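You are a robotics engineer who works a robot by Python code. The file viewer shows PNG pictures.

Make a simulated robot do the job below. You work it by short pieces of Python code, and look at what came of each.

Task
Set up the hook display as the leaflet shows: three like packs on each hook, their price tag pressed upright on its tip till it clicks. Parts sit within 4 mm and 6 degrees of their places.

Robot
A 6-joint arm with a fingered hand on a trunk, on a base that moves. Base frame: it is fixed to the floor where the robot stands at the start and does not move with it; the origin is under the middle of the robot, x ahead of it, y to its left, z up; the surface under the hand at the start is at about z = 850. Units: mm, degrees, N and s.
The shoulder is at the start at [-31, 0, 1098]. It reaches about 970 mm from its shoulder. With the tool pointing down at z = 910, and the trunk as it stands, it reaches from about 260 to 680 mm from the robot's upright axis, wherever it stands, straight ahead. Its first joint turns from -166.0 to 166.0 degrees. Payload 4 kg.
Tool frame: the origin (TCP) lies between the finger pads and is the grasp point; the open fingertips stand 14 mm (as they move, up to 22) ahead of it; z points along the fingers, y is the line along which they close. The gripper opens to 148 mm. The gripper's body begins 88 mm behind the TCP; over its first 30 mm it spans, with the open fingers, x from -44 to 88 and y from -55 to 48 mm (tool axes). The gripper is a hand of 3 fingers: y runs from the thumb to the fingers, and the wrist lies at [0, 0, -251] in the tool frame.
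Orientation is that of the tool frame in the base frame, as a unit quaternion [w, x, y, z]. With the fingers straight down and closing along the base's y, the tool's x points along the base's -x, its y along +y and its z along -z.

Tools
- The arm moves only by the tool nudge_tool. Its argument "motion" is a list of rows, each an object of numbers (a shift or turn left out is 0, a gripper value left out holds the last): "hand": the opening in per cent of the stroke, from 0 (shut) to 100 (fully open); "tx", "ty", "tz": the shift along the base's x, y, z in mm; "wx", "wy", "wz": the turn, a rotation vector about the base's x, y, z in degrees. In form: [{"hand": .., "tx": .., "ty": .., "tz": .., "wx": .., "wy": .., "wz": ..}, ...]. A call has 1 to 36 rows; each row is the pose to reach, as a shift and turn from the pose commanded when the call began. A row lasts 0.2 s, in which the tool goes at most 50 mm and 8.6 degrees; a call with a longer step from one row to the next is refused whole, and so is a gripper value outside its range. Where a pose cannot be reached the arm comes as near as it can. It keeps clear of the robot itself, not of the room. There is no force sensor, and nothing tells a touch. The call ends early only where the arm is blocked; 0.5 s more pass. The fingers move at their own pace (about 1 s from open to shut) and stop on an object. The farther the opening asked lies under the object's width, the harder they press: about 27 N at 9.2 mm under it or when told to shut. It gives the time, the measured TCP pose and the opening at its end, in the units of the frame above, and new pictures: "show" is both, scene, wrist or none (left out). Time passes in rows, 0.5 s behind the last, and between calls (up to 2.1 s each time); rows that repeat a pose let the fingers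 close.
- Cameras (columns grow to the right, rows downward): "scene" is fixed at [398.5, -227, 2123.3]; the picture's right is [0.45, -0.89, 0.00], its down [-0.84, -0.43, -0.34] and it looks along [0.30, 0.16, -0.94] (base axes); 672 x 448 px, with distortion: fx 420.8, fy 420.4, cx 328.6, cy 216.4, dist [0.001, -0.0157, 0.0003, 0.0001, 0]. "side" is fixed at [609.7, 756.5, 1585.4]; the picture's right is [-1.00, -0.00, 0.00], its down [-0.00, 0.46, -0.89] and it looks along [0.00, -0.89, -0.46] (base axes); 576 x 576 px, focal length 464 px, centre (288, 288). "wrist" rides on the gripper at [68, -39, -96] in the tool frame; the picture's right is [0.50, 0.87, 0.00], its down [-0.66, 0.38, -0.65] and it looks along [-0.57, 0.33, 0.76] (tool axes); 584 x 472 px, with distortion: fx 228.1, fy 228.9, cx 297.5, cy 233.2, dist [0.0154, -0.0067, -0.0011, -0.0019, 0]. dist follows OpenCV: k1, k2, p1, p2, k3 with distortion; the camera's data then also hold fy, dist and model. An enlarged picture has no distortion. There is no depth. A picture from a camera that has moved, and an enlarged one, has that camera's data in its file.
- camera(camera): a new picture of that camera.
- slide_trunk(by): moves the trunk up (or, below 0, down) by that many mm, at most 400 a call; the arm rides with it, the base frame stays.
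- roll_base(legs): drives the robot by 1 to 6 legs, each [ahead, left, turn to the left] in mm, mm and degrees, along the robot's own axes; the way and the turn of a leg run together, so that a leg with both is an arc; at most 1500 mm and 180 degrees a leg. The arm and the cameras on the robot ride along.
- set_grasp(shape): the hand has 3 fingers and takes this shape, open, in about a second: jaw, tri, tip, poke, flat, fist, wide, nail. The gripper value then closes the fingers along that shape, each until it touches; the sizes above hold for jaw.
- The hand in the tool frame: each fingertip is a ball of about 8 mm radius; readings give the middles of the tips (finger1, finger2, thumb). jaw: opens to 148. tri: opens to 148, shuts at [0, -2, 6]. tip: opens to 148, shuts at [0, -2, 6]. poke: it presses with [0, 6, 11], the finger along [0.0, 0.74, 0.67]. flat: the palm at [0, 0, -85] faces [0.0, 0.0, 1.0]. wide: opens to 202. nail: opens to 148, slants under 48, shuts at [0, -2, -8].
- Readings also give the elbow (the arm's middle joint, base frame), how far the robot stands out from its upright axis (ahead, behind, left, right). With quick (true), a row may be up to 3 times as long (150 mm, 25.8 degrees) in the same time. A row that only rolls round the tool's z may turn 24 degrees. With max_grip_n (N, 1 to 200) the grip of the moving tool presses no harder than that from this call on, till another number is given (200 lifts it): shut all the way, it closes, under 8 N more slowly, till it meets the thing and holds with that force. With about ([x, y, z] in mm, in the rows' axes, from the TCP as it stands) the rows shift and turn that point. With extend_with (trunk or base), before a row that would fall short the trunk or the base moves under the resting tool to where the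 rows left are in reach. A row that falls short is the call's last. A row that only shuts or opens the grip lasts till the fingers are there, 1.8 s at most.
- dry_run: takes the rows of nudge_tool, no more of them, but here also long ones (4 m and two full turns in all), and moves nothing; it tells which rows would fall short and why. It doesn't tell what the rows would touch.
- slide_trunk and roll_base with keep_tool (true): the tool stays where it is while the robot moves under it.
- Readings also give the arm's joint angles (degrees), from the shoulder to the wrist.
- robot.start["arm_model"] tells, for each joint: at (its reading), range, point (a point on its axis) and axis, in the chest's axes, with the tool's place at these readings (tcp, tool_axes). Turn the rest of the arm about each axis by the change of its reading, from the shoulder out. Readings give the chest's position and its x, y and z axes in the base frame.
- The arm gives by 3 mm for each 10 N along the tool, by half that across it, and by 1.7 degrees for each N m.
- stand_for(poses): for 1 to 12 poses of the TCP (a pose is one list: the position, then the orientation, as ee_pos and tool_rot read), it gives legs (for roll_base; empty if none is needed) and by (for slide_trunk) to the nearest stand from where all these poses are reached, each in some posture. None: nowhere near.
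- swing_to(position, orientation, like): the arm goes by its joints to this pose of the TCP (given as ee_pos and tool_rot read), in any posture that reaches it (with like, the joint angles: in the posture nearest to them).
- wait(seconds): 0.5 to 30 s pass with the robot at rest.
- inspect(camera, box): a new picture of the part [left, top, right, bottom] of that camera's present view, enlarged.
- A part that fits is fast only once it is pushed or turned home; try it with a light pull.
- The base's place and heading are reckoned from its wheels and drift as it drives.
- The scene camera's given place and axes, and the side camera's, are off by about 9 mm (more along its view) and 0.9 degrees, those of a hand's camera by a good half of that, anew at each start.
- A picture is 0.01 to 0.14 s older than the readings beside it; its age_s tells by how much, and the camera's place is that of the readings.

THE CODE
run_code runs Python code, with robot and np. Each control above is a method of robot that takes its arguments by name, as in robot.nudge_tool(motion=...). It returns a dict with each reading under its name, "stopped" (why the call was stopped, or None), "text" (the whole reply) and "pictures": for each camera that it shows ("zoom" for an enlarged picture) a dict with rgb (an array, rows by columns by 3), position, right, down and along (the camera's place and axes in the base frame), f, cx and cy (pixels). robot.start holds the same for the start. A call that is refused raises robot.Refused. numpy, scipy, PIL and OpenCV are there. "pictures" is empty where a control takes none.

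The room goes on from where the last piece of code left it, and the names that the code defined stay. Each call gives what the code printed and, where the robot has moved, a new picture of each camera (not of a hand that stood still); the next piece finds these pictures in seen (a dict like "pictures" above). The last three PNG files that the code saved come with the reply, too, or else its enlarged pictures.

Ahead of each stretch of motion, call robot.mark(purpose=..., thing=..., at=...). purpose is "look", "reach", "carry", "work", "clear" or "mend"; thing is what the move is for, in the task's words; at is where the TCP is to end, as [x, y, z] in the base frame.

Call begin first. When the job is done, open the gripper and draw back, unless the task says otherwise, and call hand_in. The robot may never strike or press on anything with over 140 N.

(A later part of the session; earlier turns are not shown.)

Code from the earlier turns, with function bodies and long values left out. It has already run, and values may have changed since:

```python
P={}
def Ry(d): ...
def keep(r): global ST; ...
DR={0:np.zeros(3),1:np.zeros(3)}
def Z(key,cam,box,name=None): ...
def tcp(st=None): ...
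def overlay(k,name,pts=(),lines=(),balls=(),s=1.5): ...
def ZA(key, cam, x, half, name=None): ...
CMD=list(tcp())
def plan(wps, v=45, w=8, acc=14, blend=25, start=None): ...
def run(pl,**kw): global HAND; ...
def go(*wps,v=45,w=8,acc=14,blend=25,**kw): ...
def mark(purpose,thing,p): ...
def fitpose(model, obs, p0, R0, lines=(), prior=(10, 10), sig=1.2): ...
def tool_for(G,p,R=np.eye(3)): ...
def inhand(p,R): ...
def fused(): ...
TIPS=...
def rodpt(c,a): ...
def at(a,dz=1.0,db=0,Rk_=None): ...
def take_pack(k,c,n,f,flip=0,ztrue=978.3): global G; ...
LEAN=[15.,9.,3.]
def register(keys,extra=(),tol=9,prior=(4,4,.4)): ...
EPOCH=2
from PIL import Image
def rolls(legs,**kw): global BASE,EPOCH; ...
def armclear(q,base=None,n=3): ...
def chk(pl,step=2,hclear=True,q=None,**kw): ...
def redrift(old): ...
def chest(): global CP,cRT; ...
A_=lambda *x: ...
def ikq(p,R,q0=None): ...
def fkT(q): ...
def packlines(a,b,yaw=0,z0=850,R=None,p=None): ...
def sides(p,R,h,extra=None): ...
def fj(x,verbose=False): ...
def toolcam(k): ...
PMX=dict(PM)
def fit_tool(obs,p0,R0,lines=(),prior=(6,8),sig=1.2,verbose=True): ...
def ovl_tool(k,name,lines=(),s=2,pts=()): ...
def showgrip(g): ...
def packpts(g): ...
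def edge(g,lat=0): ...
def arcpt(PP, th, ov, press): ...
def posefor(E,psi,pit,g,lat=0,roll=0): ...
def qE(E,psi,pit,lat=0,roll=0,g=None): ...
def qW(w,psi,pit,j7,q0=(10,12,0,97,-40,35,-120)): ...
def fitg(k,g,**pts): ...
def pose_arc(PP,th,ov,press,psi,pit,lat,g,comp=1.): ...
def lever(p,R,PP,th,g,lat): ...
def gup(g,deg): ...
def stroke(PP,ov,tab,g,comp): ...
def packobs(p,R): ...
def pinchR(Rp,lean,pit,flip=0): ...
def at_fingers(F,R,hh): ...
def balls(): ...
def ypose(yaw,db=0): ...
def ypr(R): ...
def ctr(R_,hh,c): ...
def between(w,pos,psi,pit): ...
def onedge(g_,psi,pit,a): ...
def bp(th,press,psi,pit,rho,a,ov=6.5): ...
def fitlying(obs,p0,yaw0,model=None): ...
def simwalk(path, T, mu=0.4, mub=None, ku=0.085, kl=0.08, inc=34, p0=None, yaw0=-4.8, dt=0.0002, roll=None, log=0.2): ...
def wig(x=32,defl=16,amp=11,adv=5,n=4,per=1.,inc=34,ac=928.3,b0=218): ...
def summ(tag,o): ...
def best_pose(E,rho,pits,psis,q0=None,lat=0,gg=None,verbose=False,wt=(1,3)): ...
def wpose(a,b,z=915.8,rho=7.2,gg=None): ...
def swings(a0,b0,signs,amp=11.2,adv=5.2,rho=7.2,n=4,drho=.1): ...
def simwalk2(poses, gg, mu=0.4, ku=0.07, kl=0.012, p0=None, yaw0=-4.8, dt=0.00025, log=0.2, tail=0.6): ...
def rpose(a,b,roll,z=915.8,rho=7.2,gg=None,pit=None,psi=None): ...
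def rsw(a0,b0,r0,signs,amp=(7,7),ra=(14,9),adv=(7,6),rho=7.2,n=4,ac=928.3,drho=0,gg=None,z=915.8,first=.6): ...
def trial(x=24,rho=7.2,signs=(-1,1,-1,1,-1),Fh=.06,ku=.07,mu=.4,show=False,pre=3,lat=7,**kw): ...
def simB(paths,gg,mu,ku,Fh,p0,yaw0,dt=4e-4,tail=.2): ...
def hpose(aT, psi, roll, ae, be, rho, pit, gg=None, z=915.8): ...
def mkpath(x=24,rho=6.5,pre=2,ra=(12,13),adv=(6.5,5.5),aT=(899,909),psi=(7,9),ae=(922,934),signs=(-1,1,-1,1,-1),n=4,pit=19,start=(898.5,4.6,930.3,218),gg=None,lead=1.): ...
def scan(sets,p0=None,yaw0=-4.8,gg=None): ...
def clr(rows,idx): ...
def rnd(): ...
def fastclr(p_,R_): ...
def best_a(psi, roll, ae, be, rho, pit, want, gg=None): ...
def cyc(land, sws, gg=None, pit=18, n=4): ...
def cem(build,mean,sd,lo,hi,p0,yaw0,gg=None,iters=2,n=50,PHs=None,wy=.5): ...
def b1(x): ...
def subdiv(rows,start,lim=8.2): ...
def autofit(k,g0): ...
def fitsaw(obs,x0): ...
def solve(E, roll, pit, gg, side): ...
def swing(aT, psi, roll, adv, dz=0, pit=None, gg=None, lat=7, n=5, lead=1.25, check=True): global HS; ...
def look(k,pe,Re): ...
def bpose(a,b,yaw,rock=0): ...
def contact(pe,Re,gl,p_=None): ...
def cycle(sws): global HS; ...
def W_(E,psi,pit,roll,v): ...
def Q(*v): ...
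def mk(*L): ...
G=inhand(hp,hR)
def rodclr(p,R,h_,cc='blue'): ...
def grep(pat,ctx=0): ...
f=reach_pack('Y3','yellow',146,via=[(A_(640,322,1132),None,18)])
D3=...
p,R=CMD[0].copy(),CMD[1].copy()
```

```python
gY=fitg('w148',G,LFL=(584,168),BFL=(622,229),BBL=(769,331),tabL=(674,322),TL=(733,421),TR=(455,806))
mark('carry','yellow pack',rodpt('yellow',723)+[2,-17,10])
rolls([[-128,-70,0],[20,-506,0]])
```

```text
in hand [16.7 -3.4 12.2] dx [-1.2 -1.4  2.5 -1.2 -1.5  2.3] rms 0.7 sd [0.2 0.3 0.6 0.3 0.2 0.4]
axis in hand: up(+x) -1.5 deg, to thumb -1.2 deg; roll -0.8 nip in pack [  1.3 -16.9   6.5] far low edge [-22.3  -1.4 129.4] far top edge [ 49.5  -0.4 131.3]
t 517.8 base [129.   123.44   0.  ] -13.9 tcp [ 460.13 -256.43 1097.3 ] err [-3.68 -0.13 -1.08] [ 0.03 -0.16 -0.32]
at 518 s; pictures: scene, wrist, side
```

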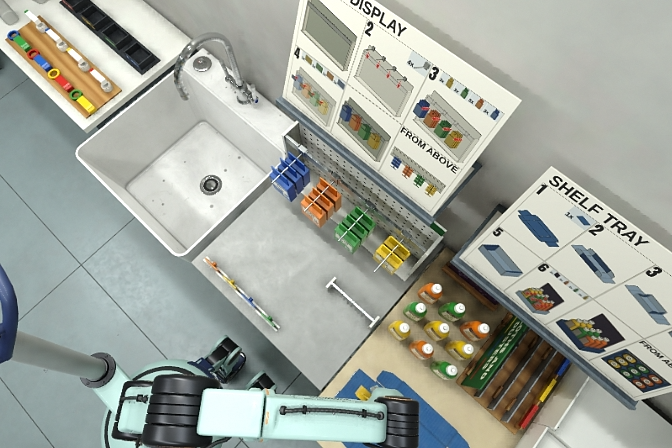

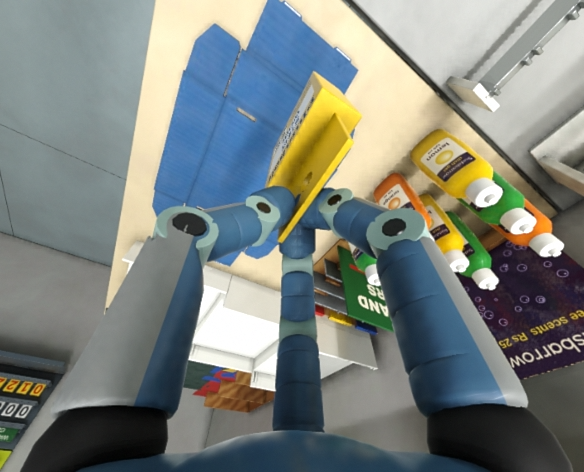

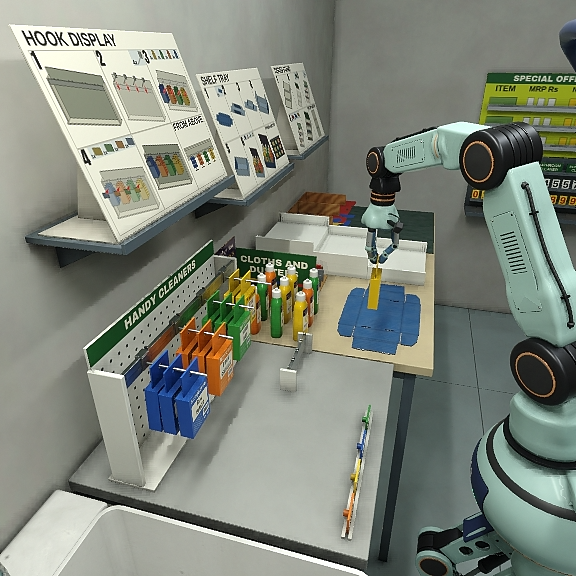

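```python
p,R=tcp();f=fused();CMD[0]=f-A_(.3,-.8,-1.1);CMD[1]=R
G=gY
hh_=f+R@G[0];Rk_=R@G[1]
ZA('sd149','side',hh_+[0,0,-45],85);overlay('sd149','a.png',pts=[hh_+Rk_@np.array(PMX[k]) for k in PMX],s=1.5)
Z('w149','wrist',[420,0,584,200]);overlay('w149','b.png',s=1.5)
ZA('sc149','scene',A_(623,-120,885),60);overlay('sc149','c.png',s=1.5)
for nm,b in [('o',340),('y',260),('b',182),('g',105)]:
    ZA('sdT'+nm,'side',A_(428,b,872),42);ZA('scT'+nm,'scene',A_(428,b,872),42)
```

```text
read-CMD [-3.68 -0.13 -1.08] cam-CMD [-3.85 -0.77 -0.79]
at 518 s; pictures: a.png, b.png, c.png
```

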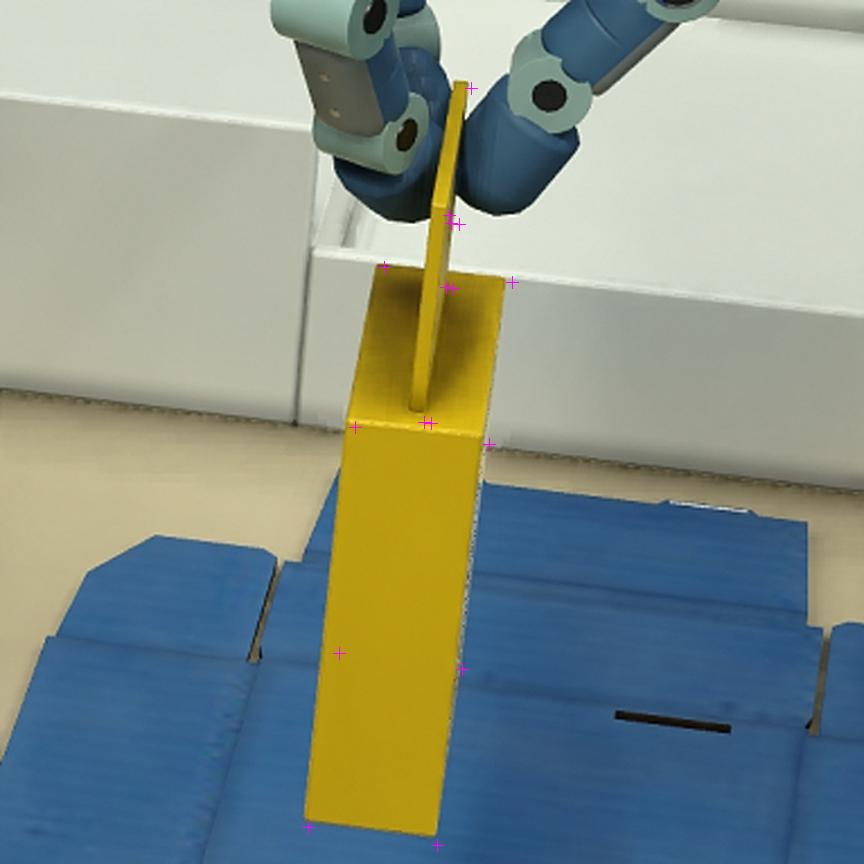

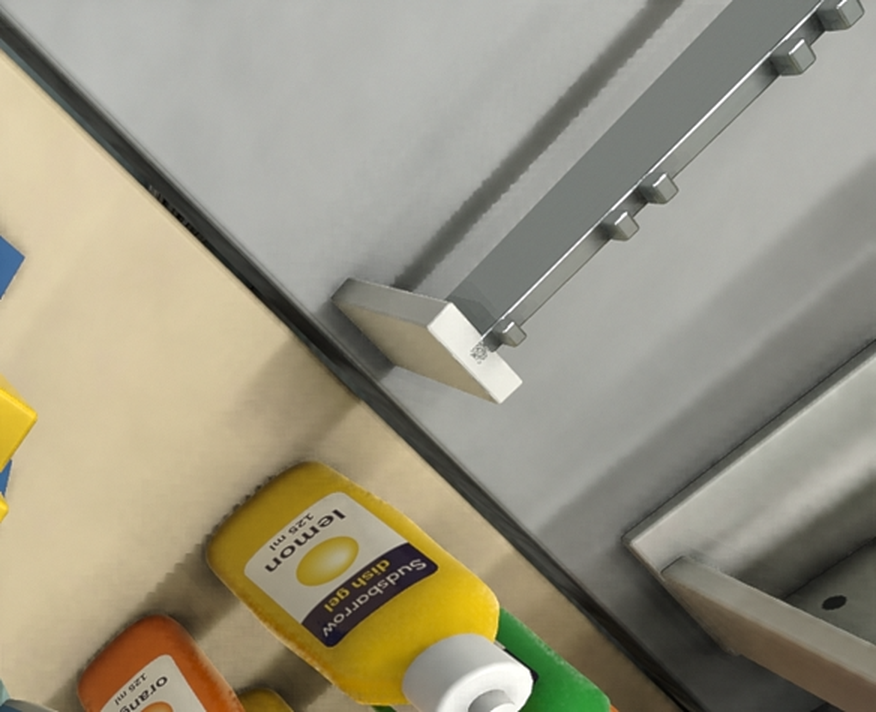

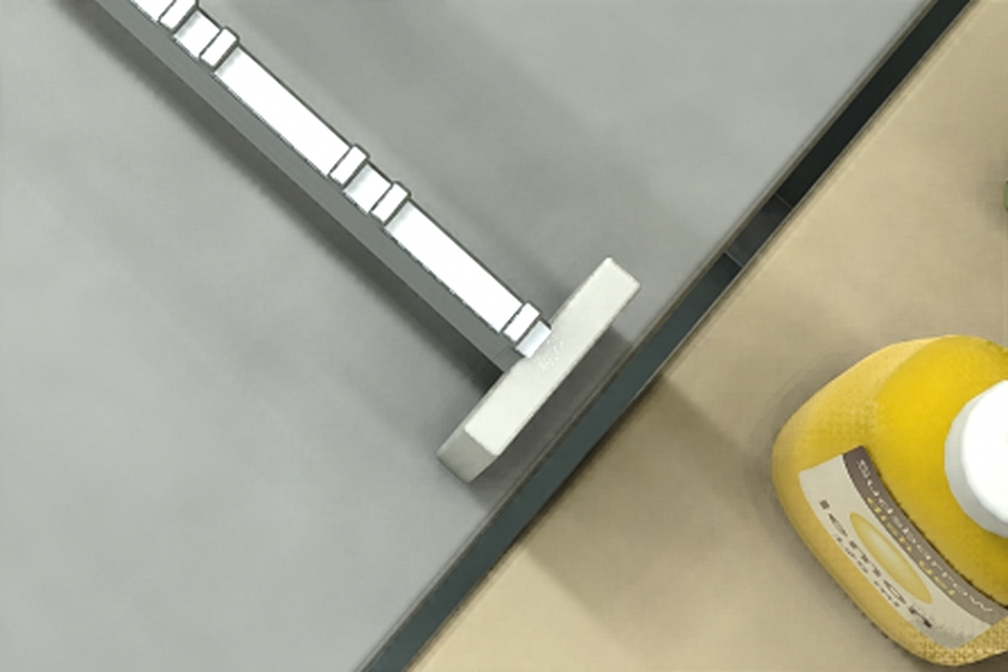

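```python
chest()
c='yellow';Rk=Ry(-LEAN[2]);pt,Rt=tool_for(G,rodpt(c,676)+[0,3,1.0],Rk)
pl=plan([(pt+[-75,-22,1],Rt,0),(pt+[-22,0,1],Rt,0),(pt+[-6,0,0],Rt,0,10),(pt,Rt,0,4)],v=38,w=7,acc=8,blend=40)
chk(pl,2,extra=packpts(G),skip=('hung',))
p2,R2=tool_for(G,rodpt(c,723)+[0,0,1.0],Rk);qq,e=ikq(p2,R2,np.array(ST['joint angles'],float))[:2];print(np.round(qq),e,armclear(qq,n=2))
run(pl)
Z('w150a','wrist',[370,130,584,420]);overlay('w150a','a.png',pts=[TIPS[c]],s=1.5)
Z('w150b','wrist',[350,0,584,200]);overlay('w150b','b.png',s=1.5)
```

```text
0 [ 464. -251. 1099.] [ 50  18  86   7  71 -55] 0.0 [(278.0, 'bracket', 'upper'), (316.3, 'shelf', 'wrist')] [(117.4, 'bench', 'pack'), (138.5, 'bottles', 'pack')]
2 [ 485. -226. 1099.] [ 47  17  86   7  71 -51] 0.0 [(267.8, 'bracket', 'upper'), (285.2, 'shelf', 'wrist')] [(116.7, 'bottles', 'pack'), (118.1, 'bench', 'pack')]
4 [ 524. -178. 1100.] [ 40  16  86   7  71 -43] 0.0 [(230.0, 'shelf', 'wrist'), (252.4, 'bracket', 'upper')] [(76.4, 'bottles', 'pack'), (84.6, 'rack', 'pack')]
6 [ 571. -123. 1102.] [ 32  17  84   7  72 -34] 0.0 [(173.0, 'shelf', 'wrist'), (229.6, 'hung', 'wrist')] [(37.3, 'bottles', 'pack'), (57.6, 'rack', 'pack')]
8 [ 617.  -78. 1103.] [ 25  20  78   6  73 -27] 0.0 [(127.7, 'shelf', 'wrist'), (215.4, 'hung', 'wrist')] [(54.6, 'rack', 'pack'), (68.1, 'bottles', 'pack')]
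10 [ 653.  -62. 1103.] [ 22  24  70   5  76 -23] 0.0 [(92.9, 'shelf', 'wrist'), (208.7, 'hung', 'wrist')] [(54.6, 'rack', 'pack'), (83.7, 'bottles', 'pack')]
12 [ 672.  -60. 1102.] [ 21  27  65   5  78 -22] 0.0 [(74.9, 'shelf', 'wrist'), (206.0, 'hung', 'wrist')] [(57.1, 'rack', 'pack'), (81.2, 'shelf', 'neck')]
14 [ 679.  -60. 1102.] [ 21  29  63   5  79 -22] 0.0 [(67.3, 'shelf', 'wrist'), (204.4, 'hung', 'fore')] [(60.0, 'rack', 'pack'), (73.6, 'shelf', 'neck')]
[ 20.  39.   0.  43.   5.  88. -20.] 4.334857595816595e-13 [(21.2, 'shelf', 'wrist'), (197.1, 'hung', 'fore')]
t 521.3 rows 15 tcp [ 676.24  -59.09 1101.4 ] err [-3.01  1.39 -0.5 ] [-0.11 -0.01  0.15] gap 2.4 tips [[5.0, 3.2, 4.6], [-6.3, 3.3, 5.4], [-0.1, -9.7, 6.0]] q [ 21.  28.   0.  64.   5.  78. -22.]
at 521 s; pictures: scene, wrist, side, a.png, b.png
```

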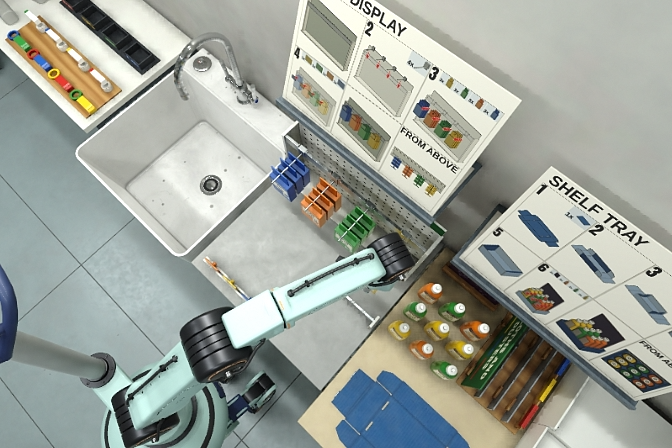

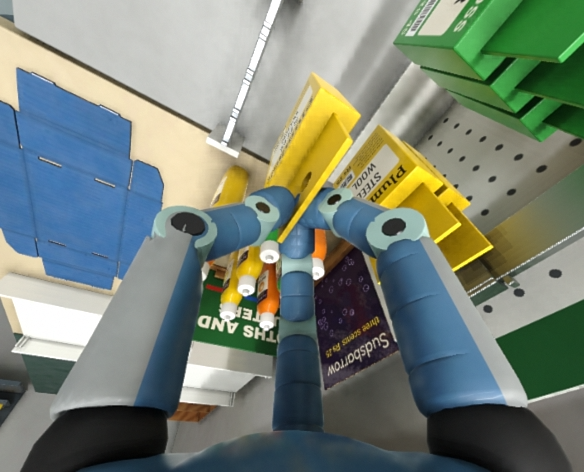

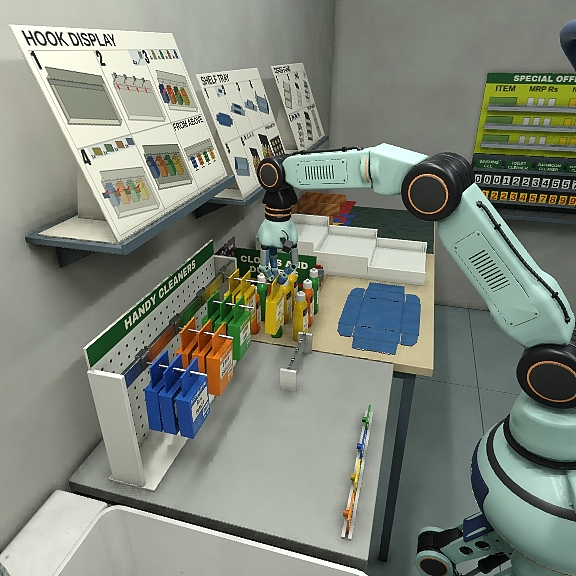

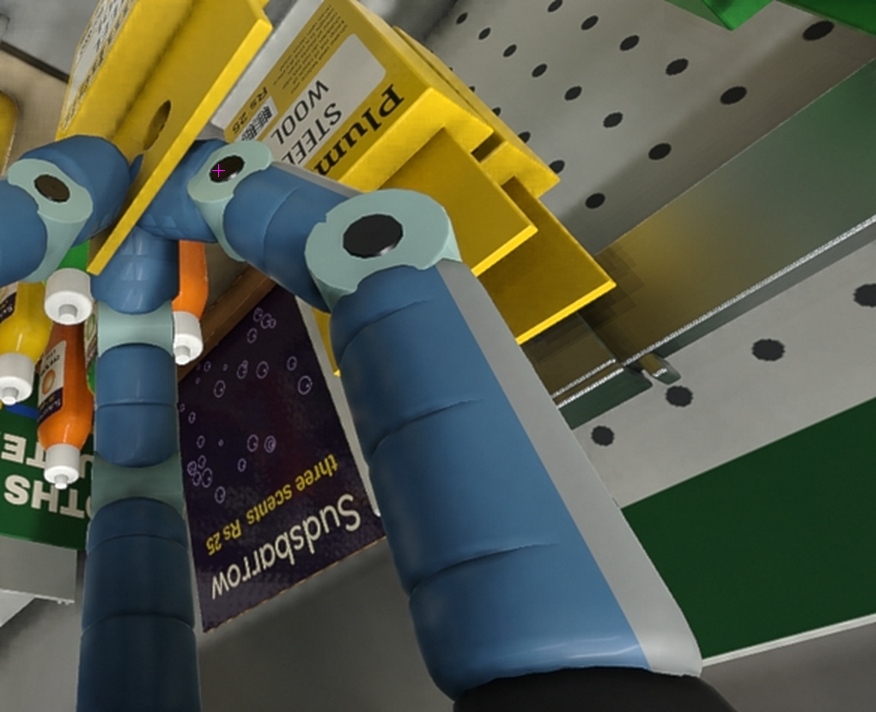

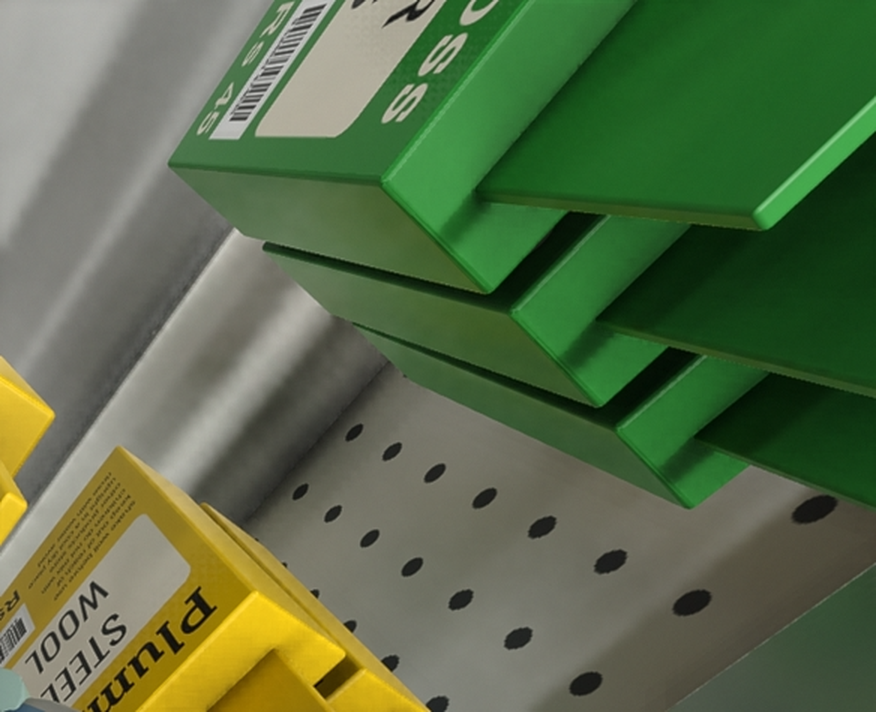

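```python
old=DR[EPOCH].copy()
register(['w150a','w150b'],tol=14,prior=(6,6,.3))
redrift(old);chest()
f=fused();print(CMD[0],f)
```

```text
w150a 12 [ 1.71 -4.17]
w150b 13 [ 1.94 -5.12]
drift [-0.96 -0.87 -0.88] sd [1.56 2.48 0.21] shots [ 0.06  0.3  -0.8  -0.01 -0.03 -0.07] rms 0.3846395610460139
read-CMD [-3.   1.4 -0.5] cam-CMD [-2.05  0.16  0.09]
[ 682.6   -61.55 1101.9 ] [ 680.08  -60.77 1101.7 ]
at 521 s; pictures: none, as the robot has not moved
```

```python
CMD[0]=f-A_(0,0,-.5)
hh_=f+CMD[1]@G[0];Rk_=CMD[1]@G[1]
pts=[hh_+Rk_@np.array(PMX[k]) for k in PMX]
ZA('sd150','side',hh_+[5,0,-45],85);overlay('sd150','a.png',pts=pts+[TIPS[c]],s=2)
Z('w150','wrist',[230,50,400,280]);overlay('w150','b.png',pts=pts+[TIPS[c]],s=2)
ZA('sd150z','side',hh_+[8,0,0],28);overlay('sd150z','c.png',pts=pts+[TIPS[c]],s=1.5)
print(hh_)
```

```text
[ 676.9   -43.78 1089.84]
at 521 s; pictures: a.png, b.png, c.png
```

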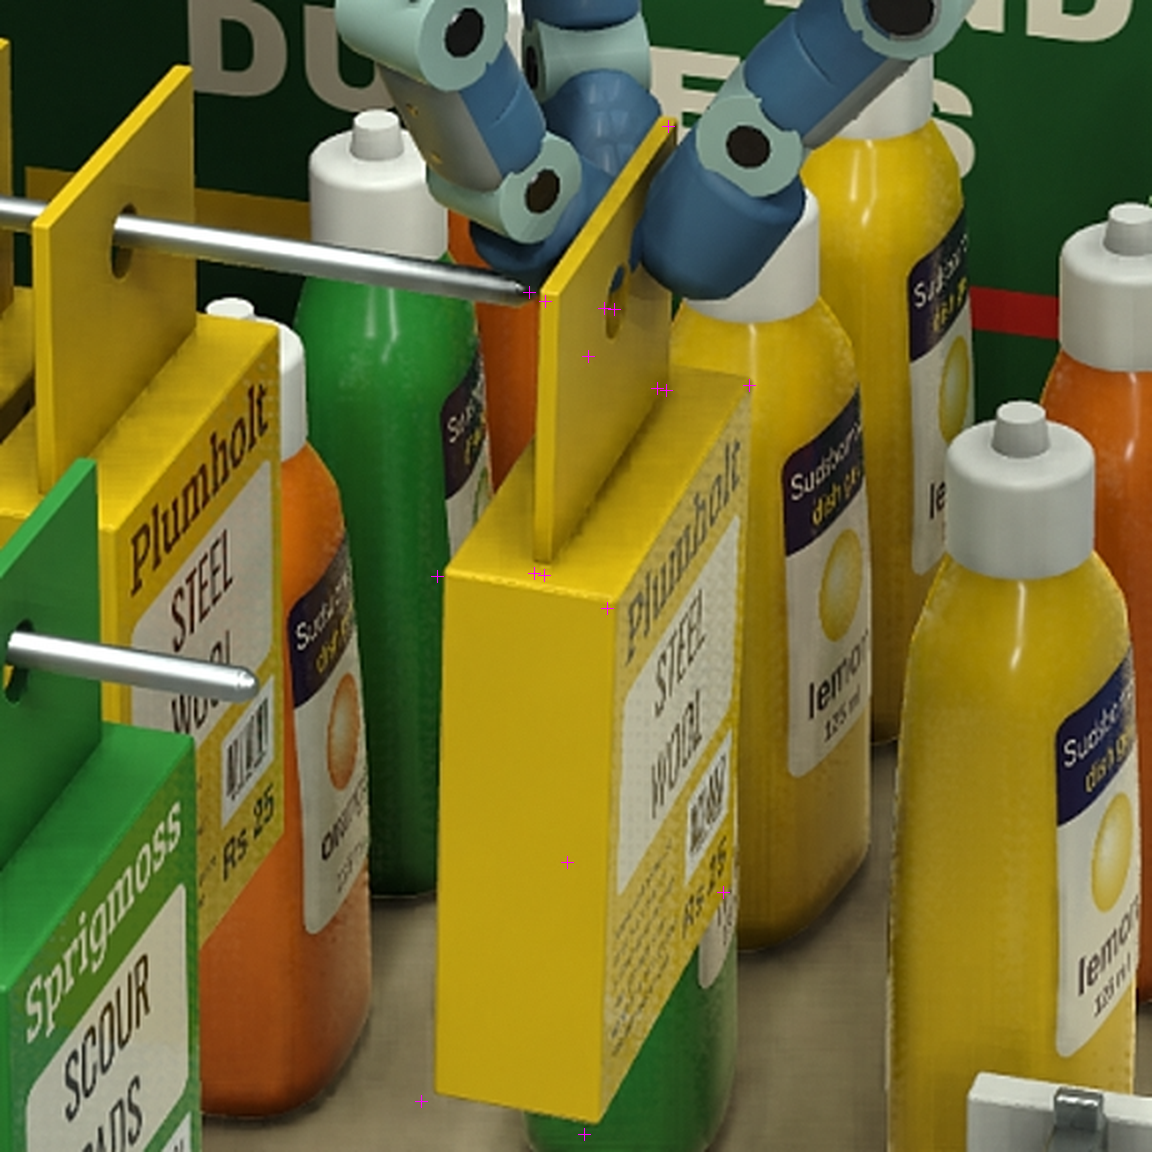

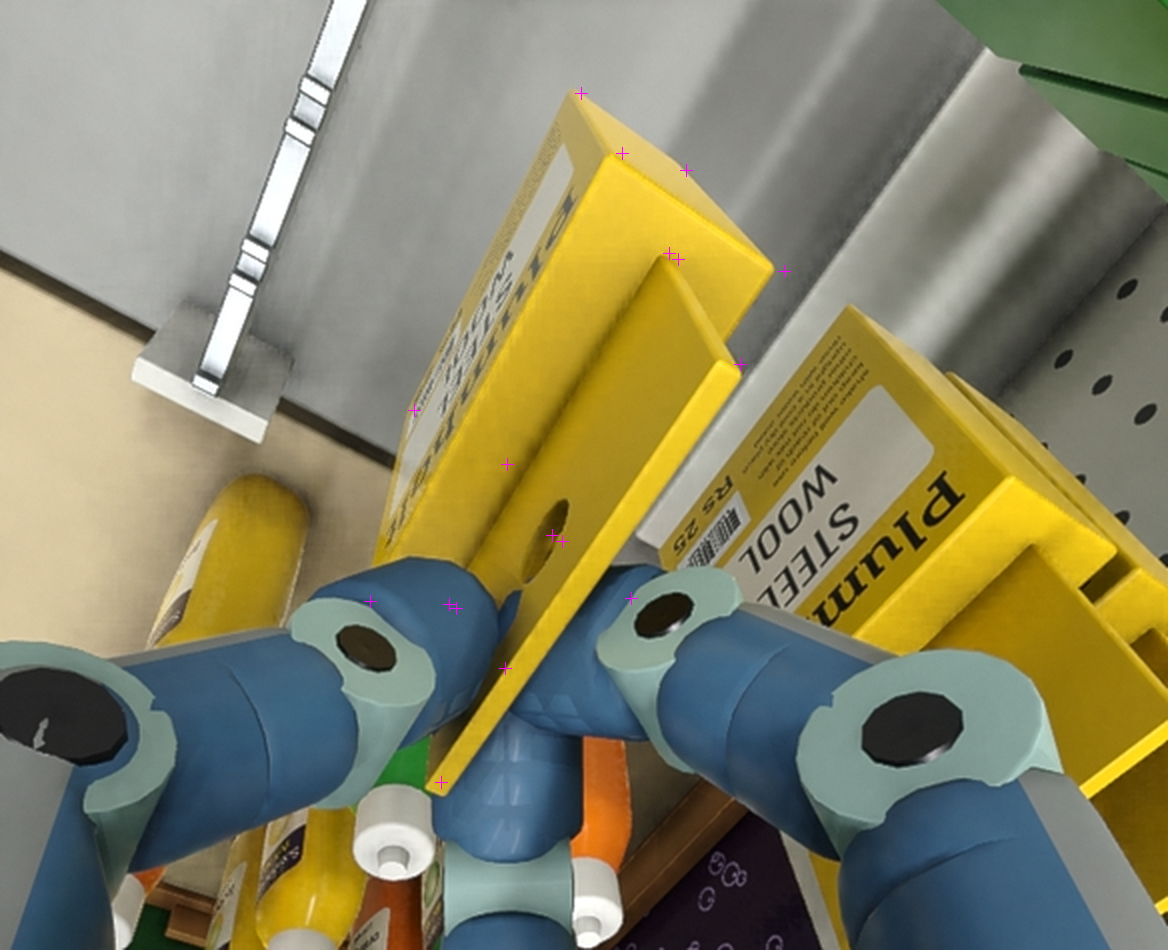

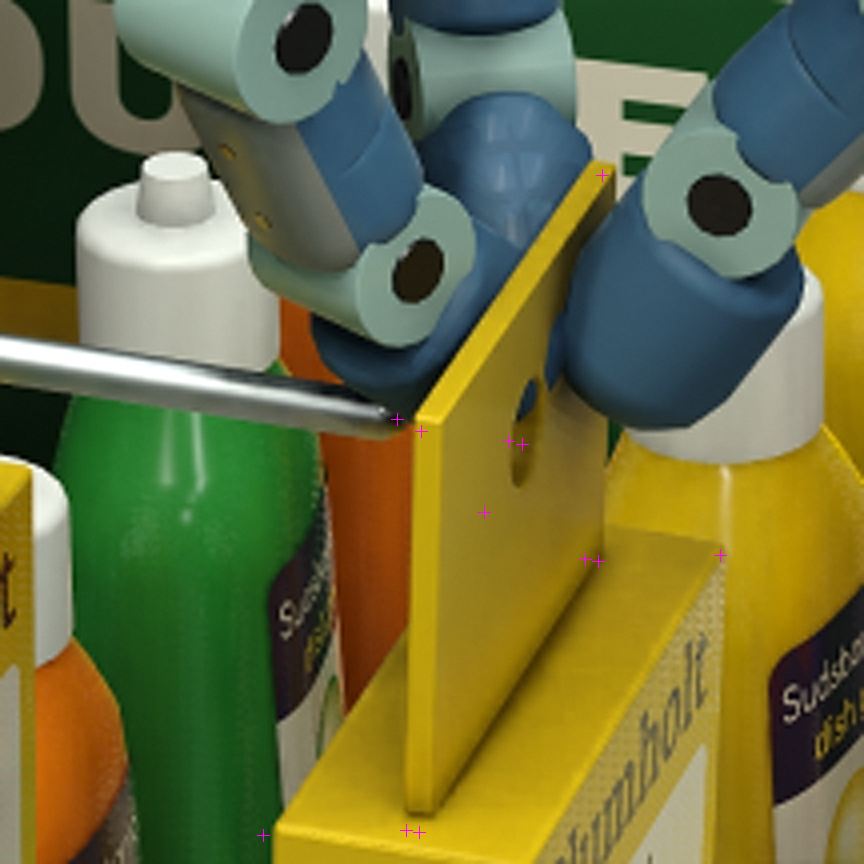

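```python
o=mk(('sd150',2,dict(TL=(548,292),TR=(667,118),tabL=(543,562),BBL=(446,571),BFL=(616,600),BFR=(751,378),LBL=(436,1093),LFL=(598,1123),holeF=(617,302))),
('w150',2,dict(LFL=(573,90),BFL=(611,155),BBL=(773,268),tabL=(667,256),TL=(731,366),TR=(437,791),holeF=(546,541))))
hp,hR=fitpose(PMX,o,hh_,Rk_)
print(hp,rodpt(c,678),CMD[0]-hp)
G=inhand(hp,hR);Rk=Ry(-3.5)
p,R=at(723,.5);qq,e=ikq(p,R,np.array(ST['joint angles'],float))[:2];print(p,R[:,2],np.round(qq),e,armclear(qq,n=2),rodclr(p,R,0,'yellow'))
for d,h_ in [((0,.5,1.8),0),((0,.5,4),9),((0,-1.5,9),9),((0,-1,1.5),0),((0,-2.5,4),8),((0,-4,9),9)]: print(d,h_,rodclr(p+d,R,h_,'yellow'))
```

```text
fit [ 676.28  -44.22 1091.04] rot [-0.03 -2.63  0.7 ] rms 0.9544437711821978 sd [0.14 0.15 0.2  0.17 0.15 0.25]
[ 676.28  -44.22 1091.04] [ 678.    -46.5  1089.08] [  3.8  -16.56  11.16]
[ 726.42  -63.11 1101.65] [ 0.05  0.03 -1.  ] [ 20.  37.   0.  47.   5.  85. -19.] 2.2576524387824667e-10 [(24.7, 'shelf', 'wrist'), (198.1, 'hung', 'fore')] (np.float64(0.2), 'f1')
(0, 0.5, 1.8) 0 (np.float64(0.9), 'f1')
(0, 0.5, 4) 9 (np.float64(-0.3), 'f1')
(0, -1.5, 9) 9 (np.float64(5.1), 'f1')
(0, -1, 1.5) 0 (np.float64(1.9), 'f1')
(0, -2.5, 4) 8 (np.float64(1.3), 'f1')
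(0, -4, 9) 9 (np.float64(6.1), 'f1')
at 521 s; pictures: none, as the robot has not moved
```

```python
go(at(682,1,-.2)+(0,4),at(700,1,-.2)+(0,6),at(723,1,-.2)+(0,6),blend=3,acc=6)
fused()
hh_=CMD[0]+CMD[1]@G[0];Rk_=CMD[1]@G[1]
pts=[hh_+Rk_@np.array(PMX[k]) for k in PMX]
ZA('sd151','side',hh_+[5,0,-25],60);overlay('sd151','a.png',pts=pts+[TIPS[c]],s=1.5)
```

```text
t 523.6 rows 9 tcp [ 726.88  -63.11 1100.7 ] err [ 0.46  0.2  -1.45] [ 0.06 -0.17  0.11] gap 2.4 tips [[5.6, 3.2, 6.2], [-6.3, 3.3, 5.4], [-0.1, -9.7, 6.0]] q [ 20.  38.   0.  47.   5.  85. -19.]
read-CMD [ 0.46  0.2  -1.45] cam-CMD [ 1.2  -0.99 -0.24]
at 524 s; pictures: scene, wrist, side, a.png
```

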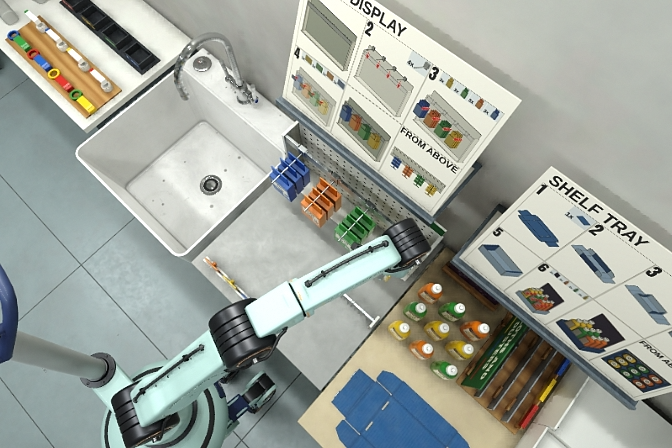

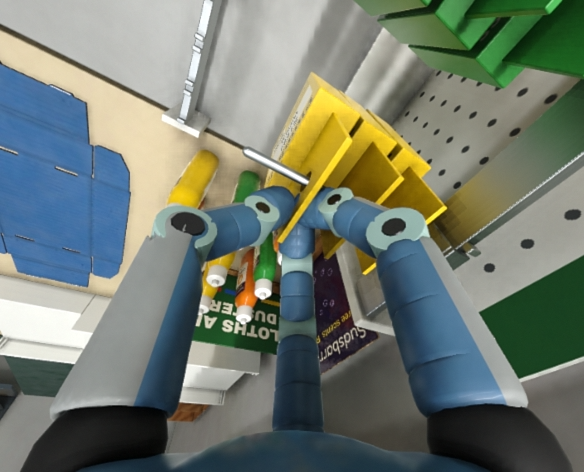

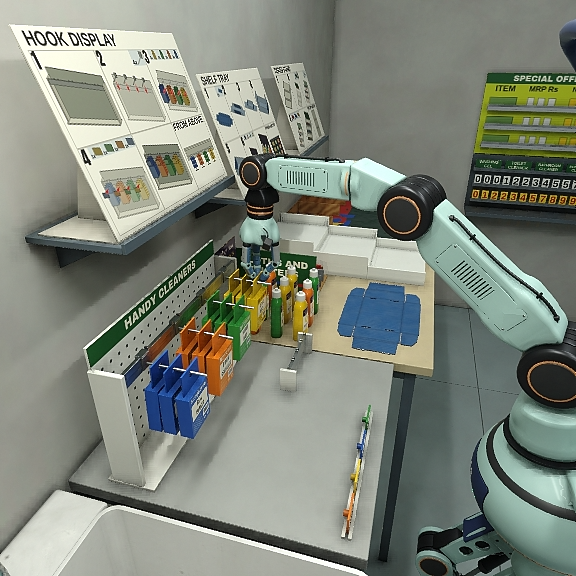

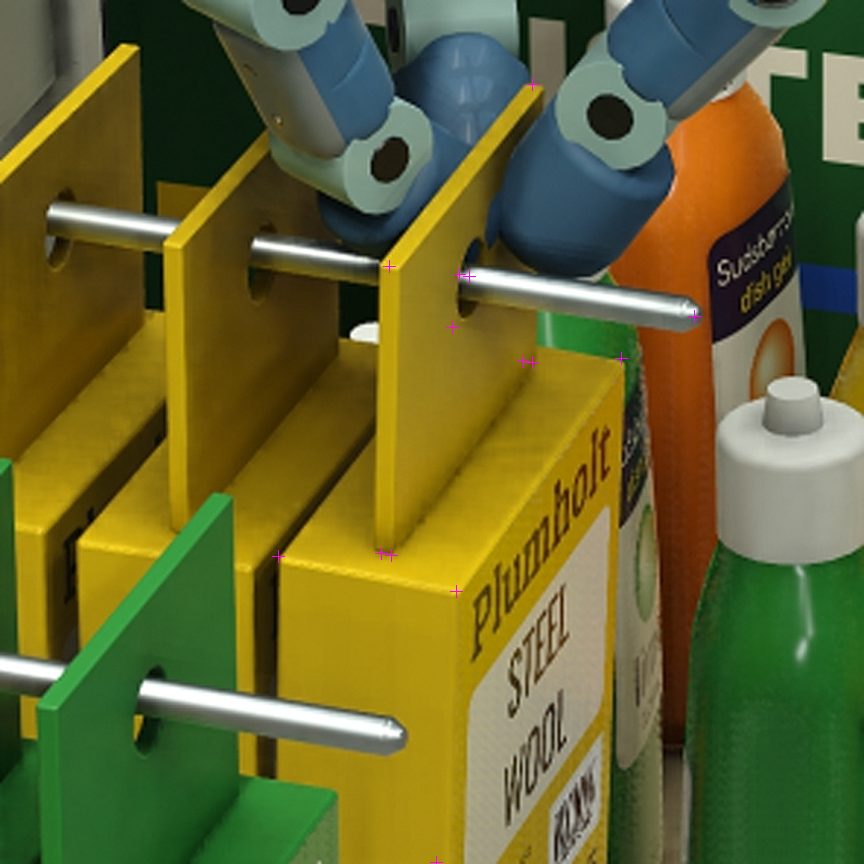

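```python
overlay('sdTo','a.png',s=2);overlay('scTo','b.png',s=2);overlay('w138t','c.png',s=2)
```

```text
at 524 s; pictures: a.png, b.png, c.png
```

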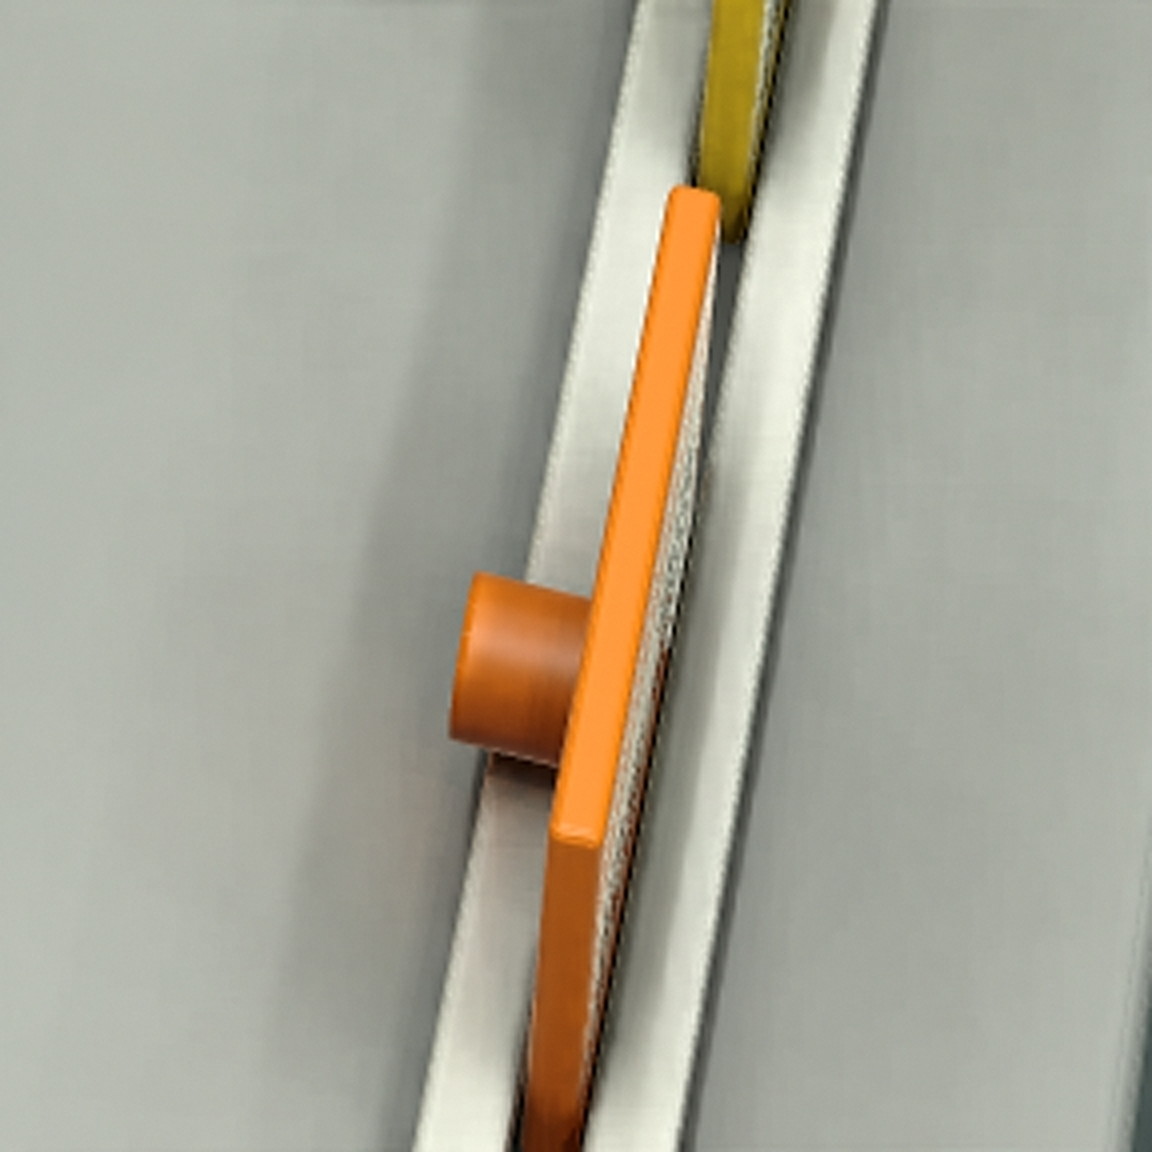

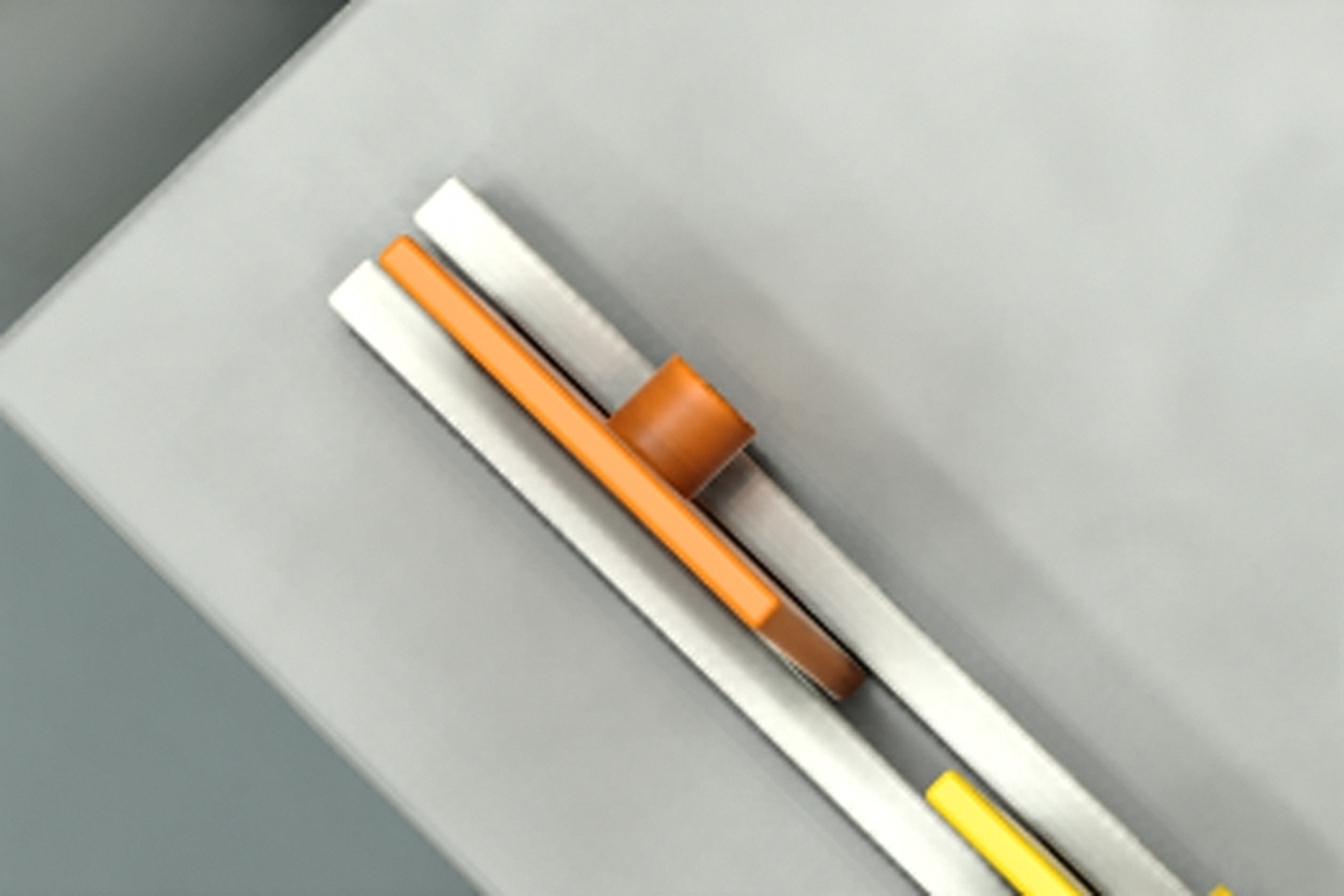

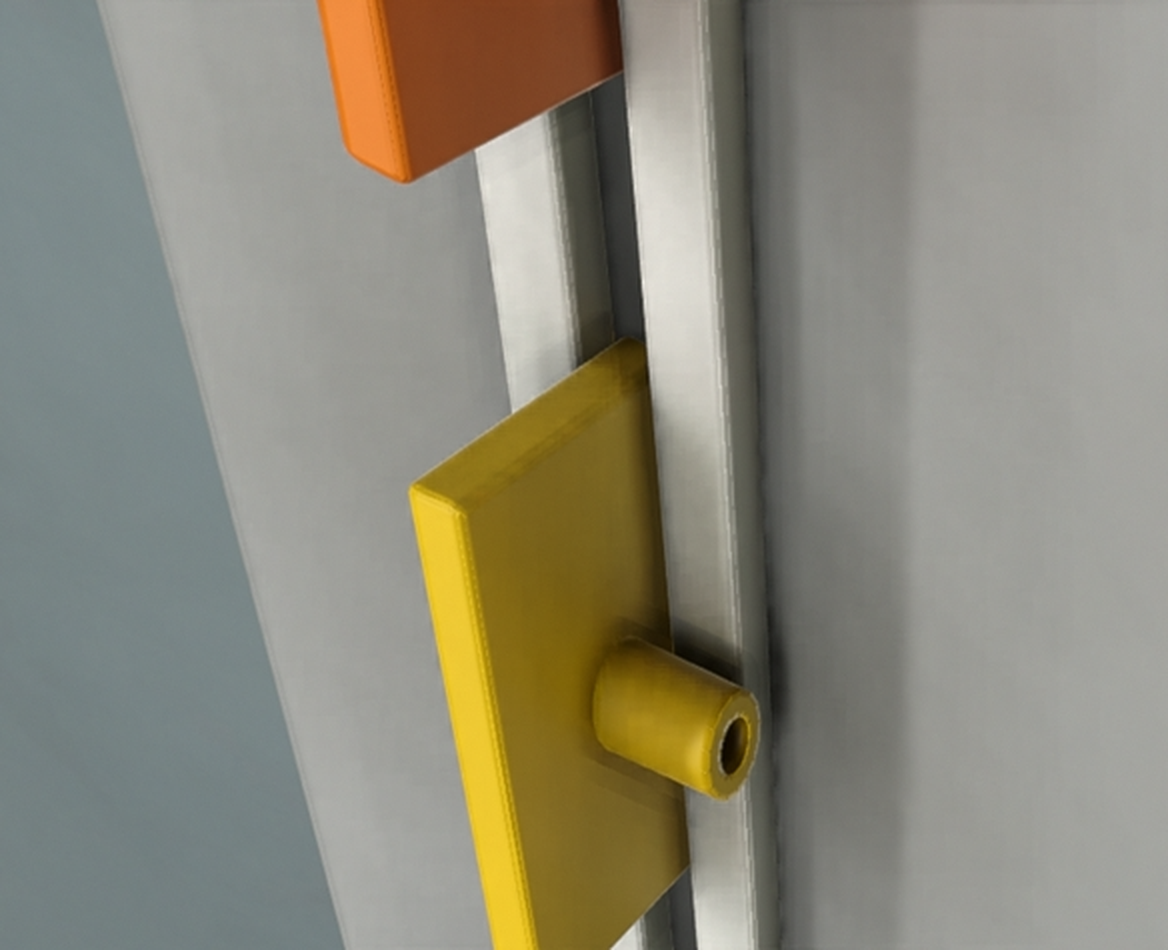

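```python
def montage(keys,name,s=1.0):
    ims=[Image.fromarray(P[k]['rgb']) for k in keys];ims=[i.resize((int(i.width*s),int(i.height*s)),Image.LANCZOS) for i in ims]
    W_=sum(i.width for i in ims);H_=max(i.height for i in ims);m=Image.new('RGB',(W_,H_));x0=0
    for i in ims: m.paste(i,(x0,0));x0+=i.width
    m.save(name);print([i.size for i in ims])
montage(['sdTy','scTy'],'a.png');montage(['sdTb','scTb'],'b.png');montage(['sdTg','scTg'],'c.png')
```

```text
[(576, 576), (672, 448)]
[(576, 576), (672, 448)]
[(576, 576), (672, 448)]
at 524 s; pictures: a.png, b.png, c.png
```

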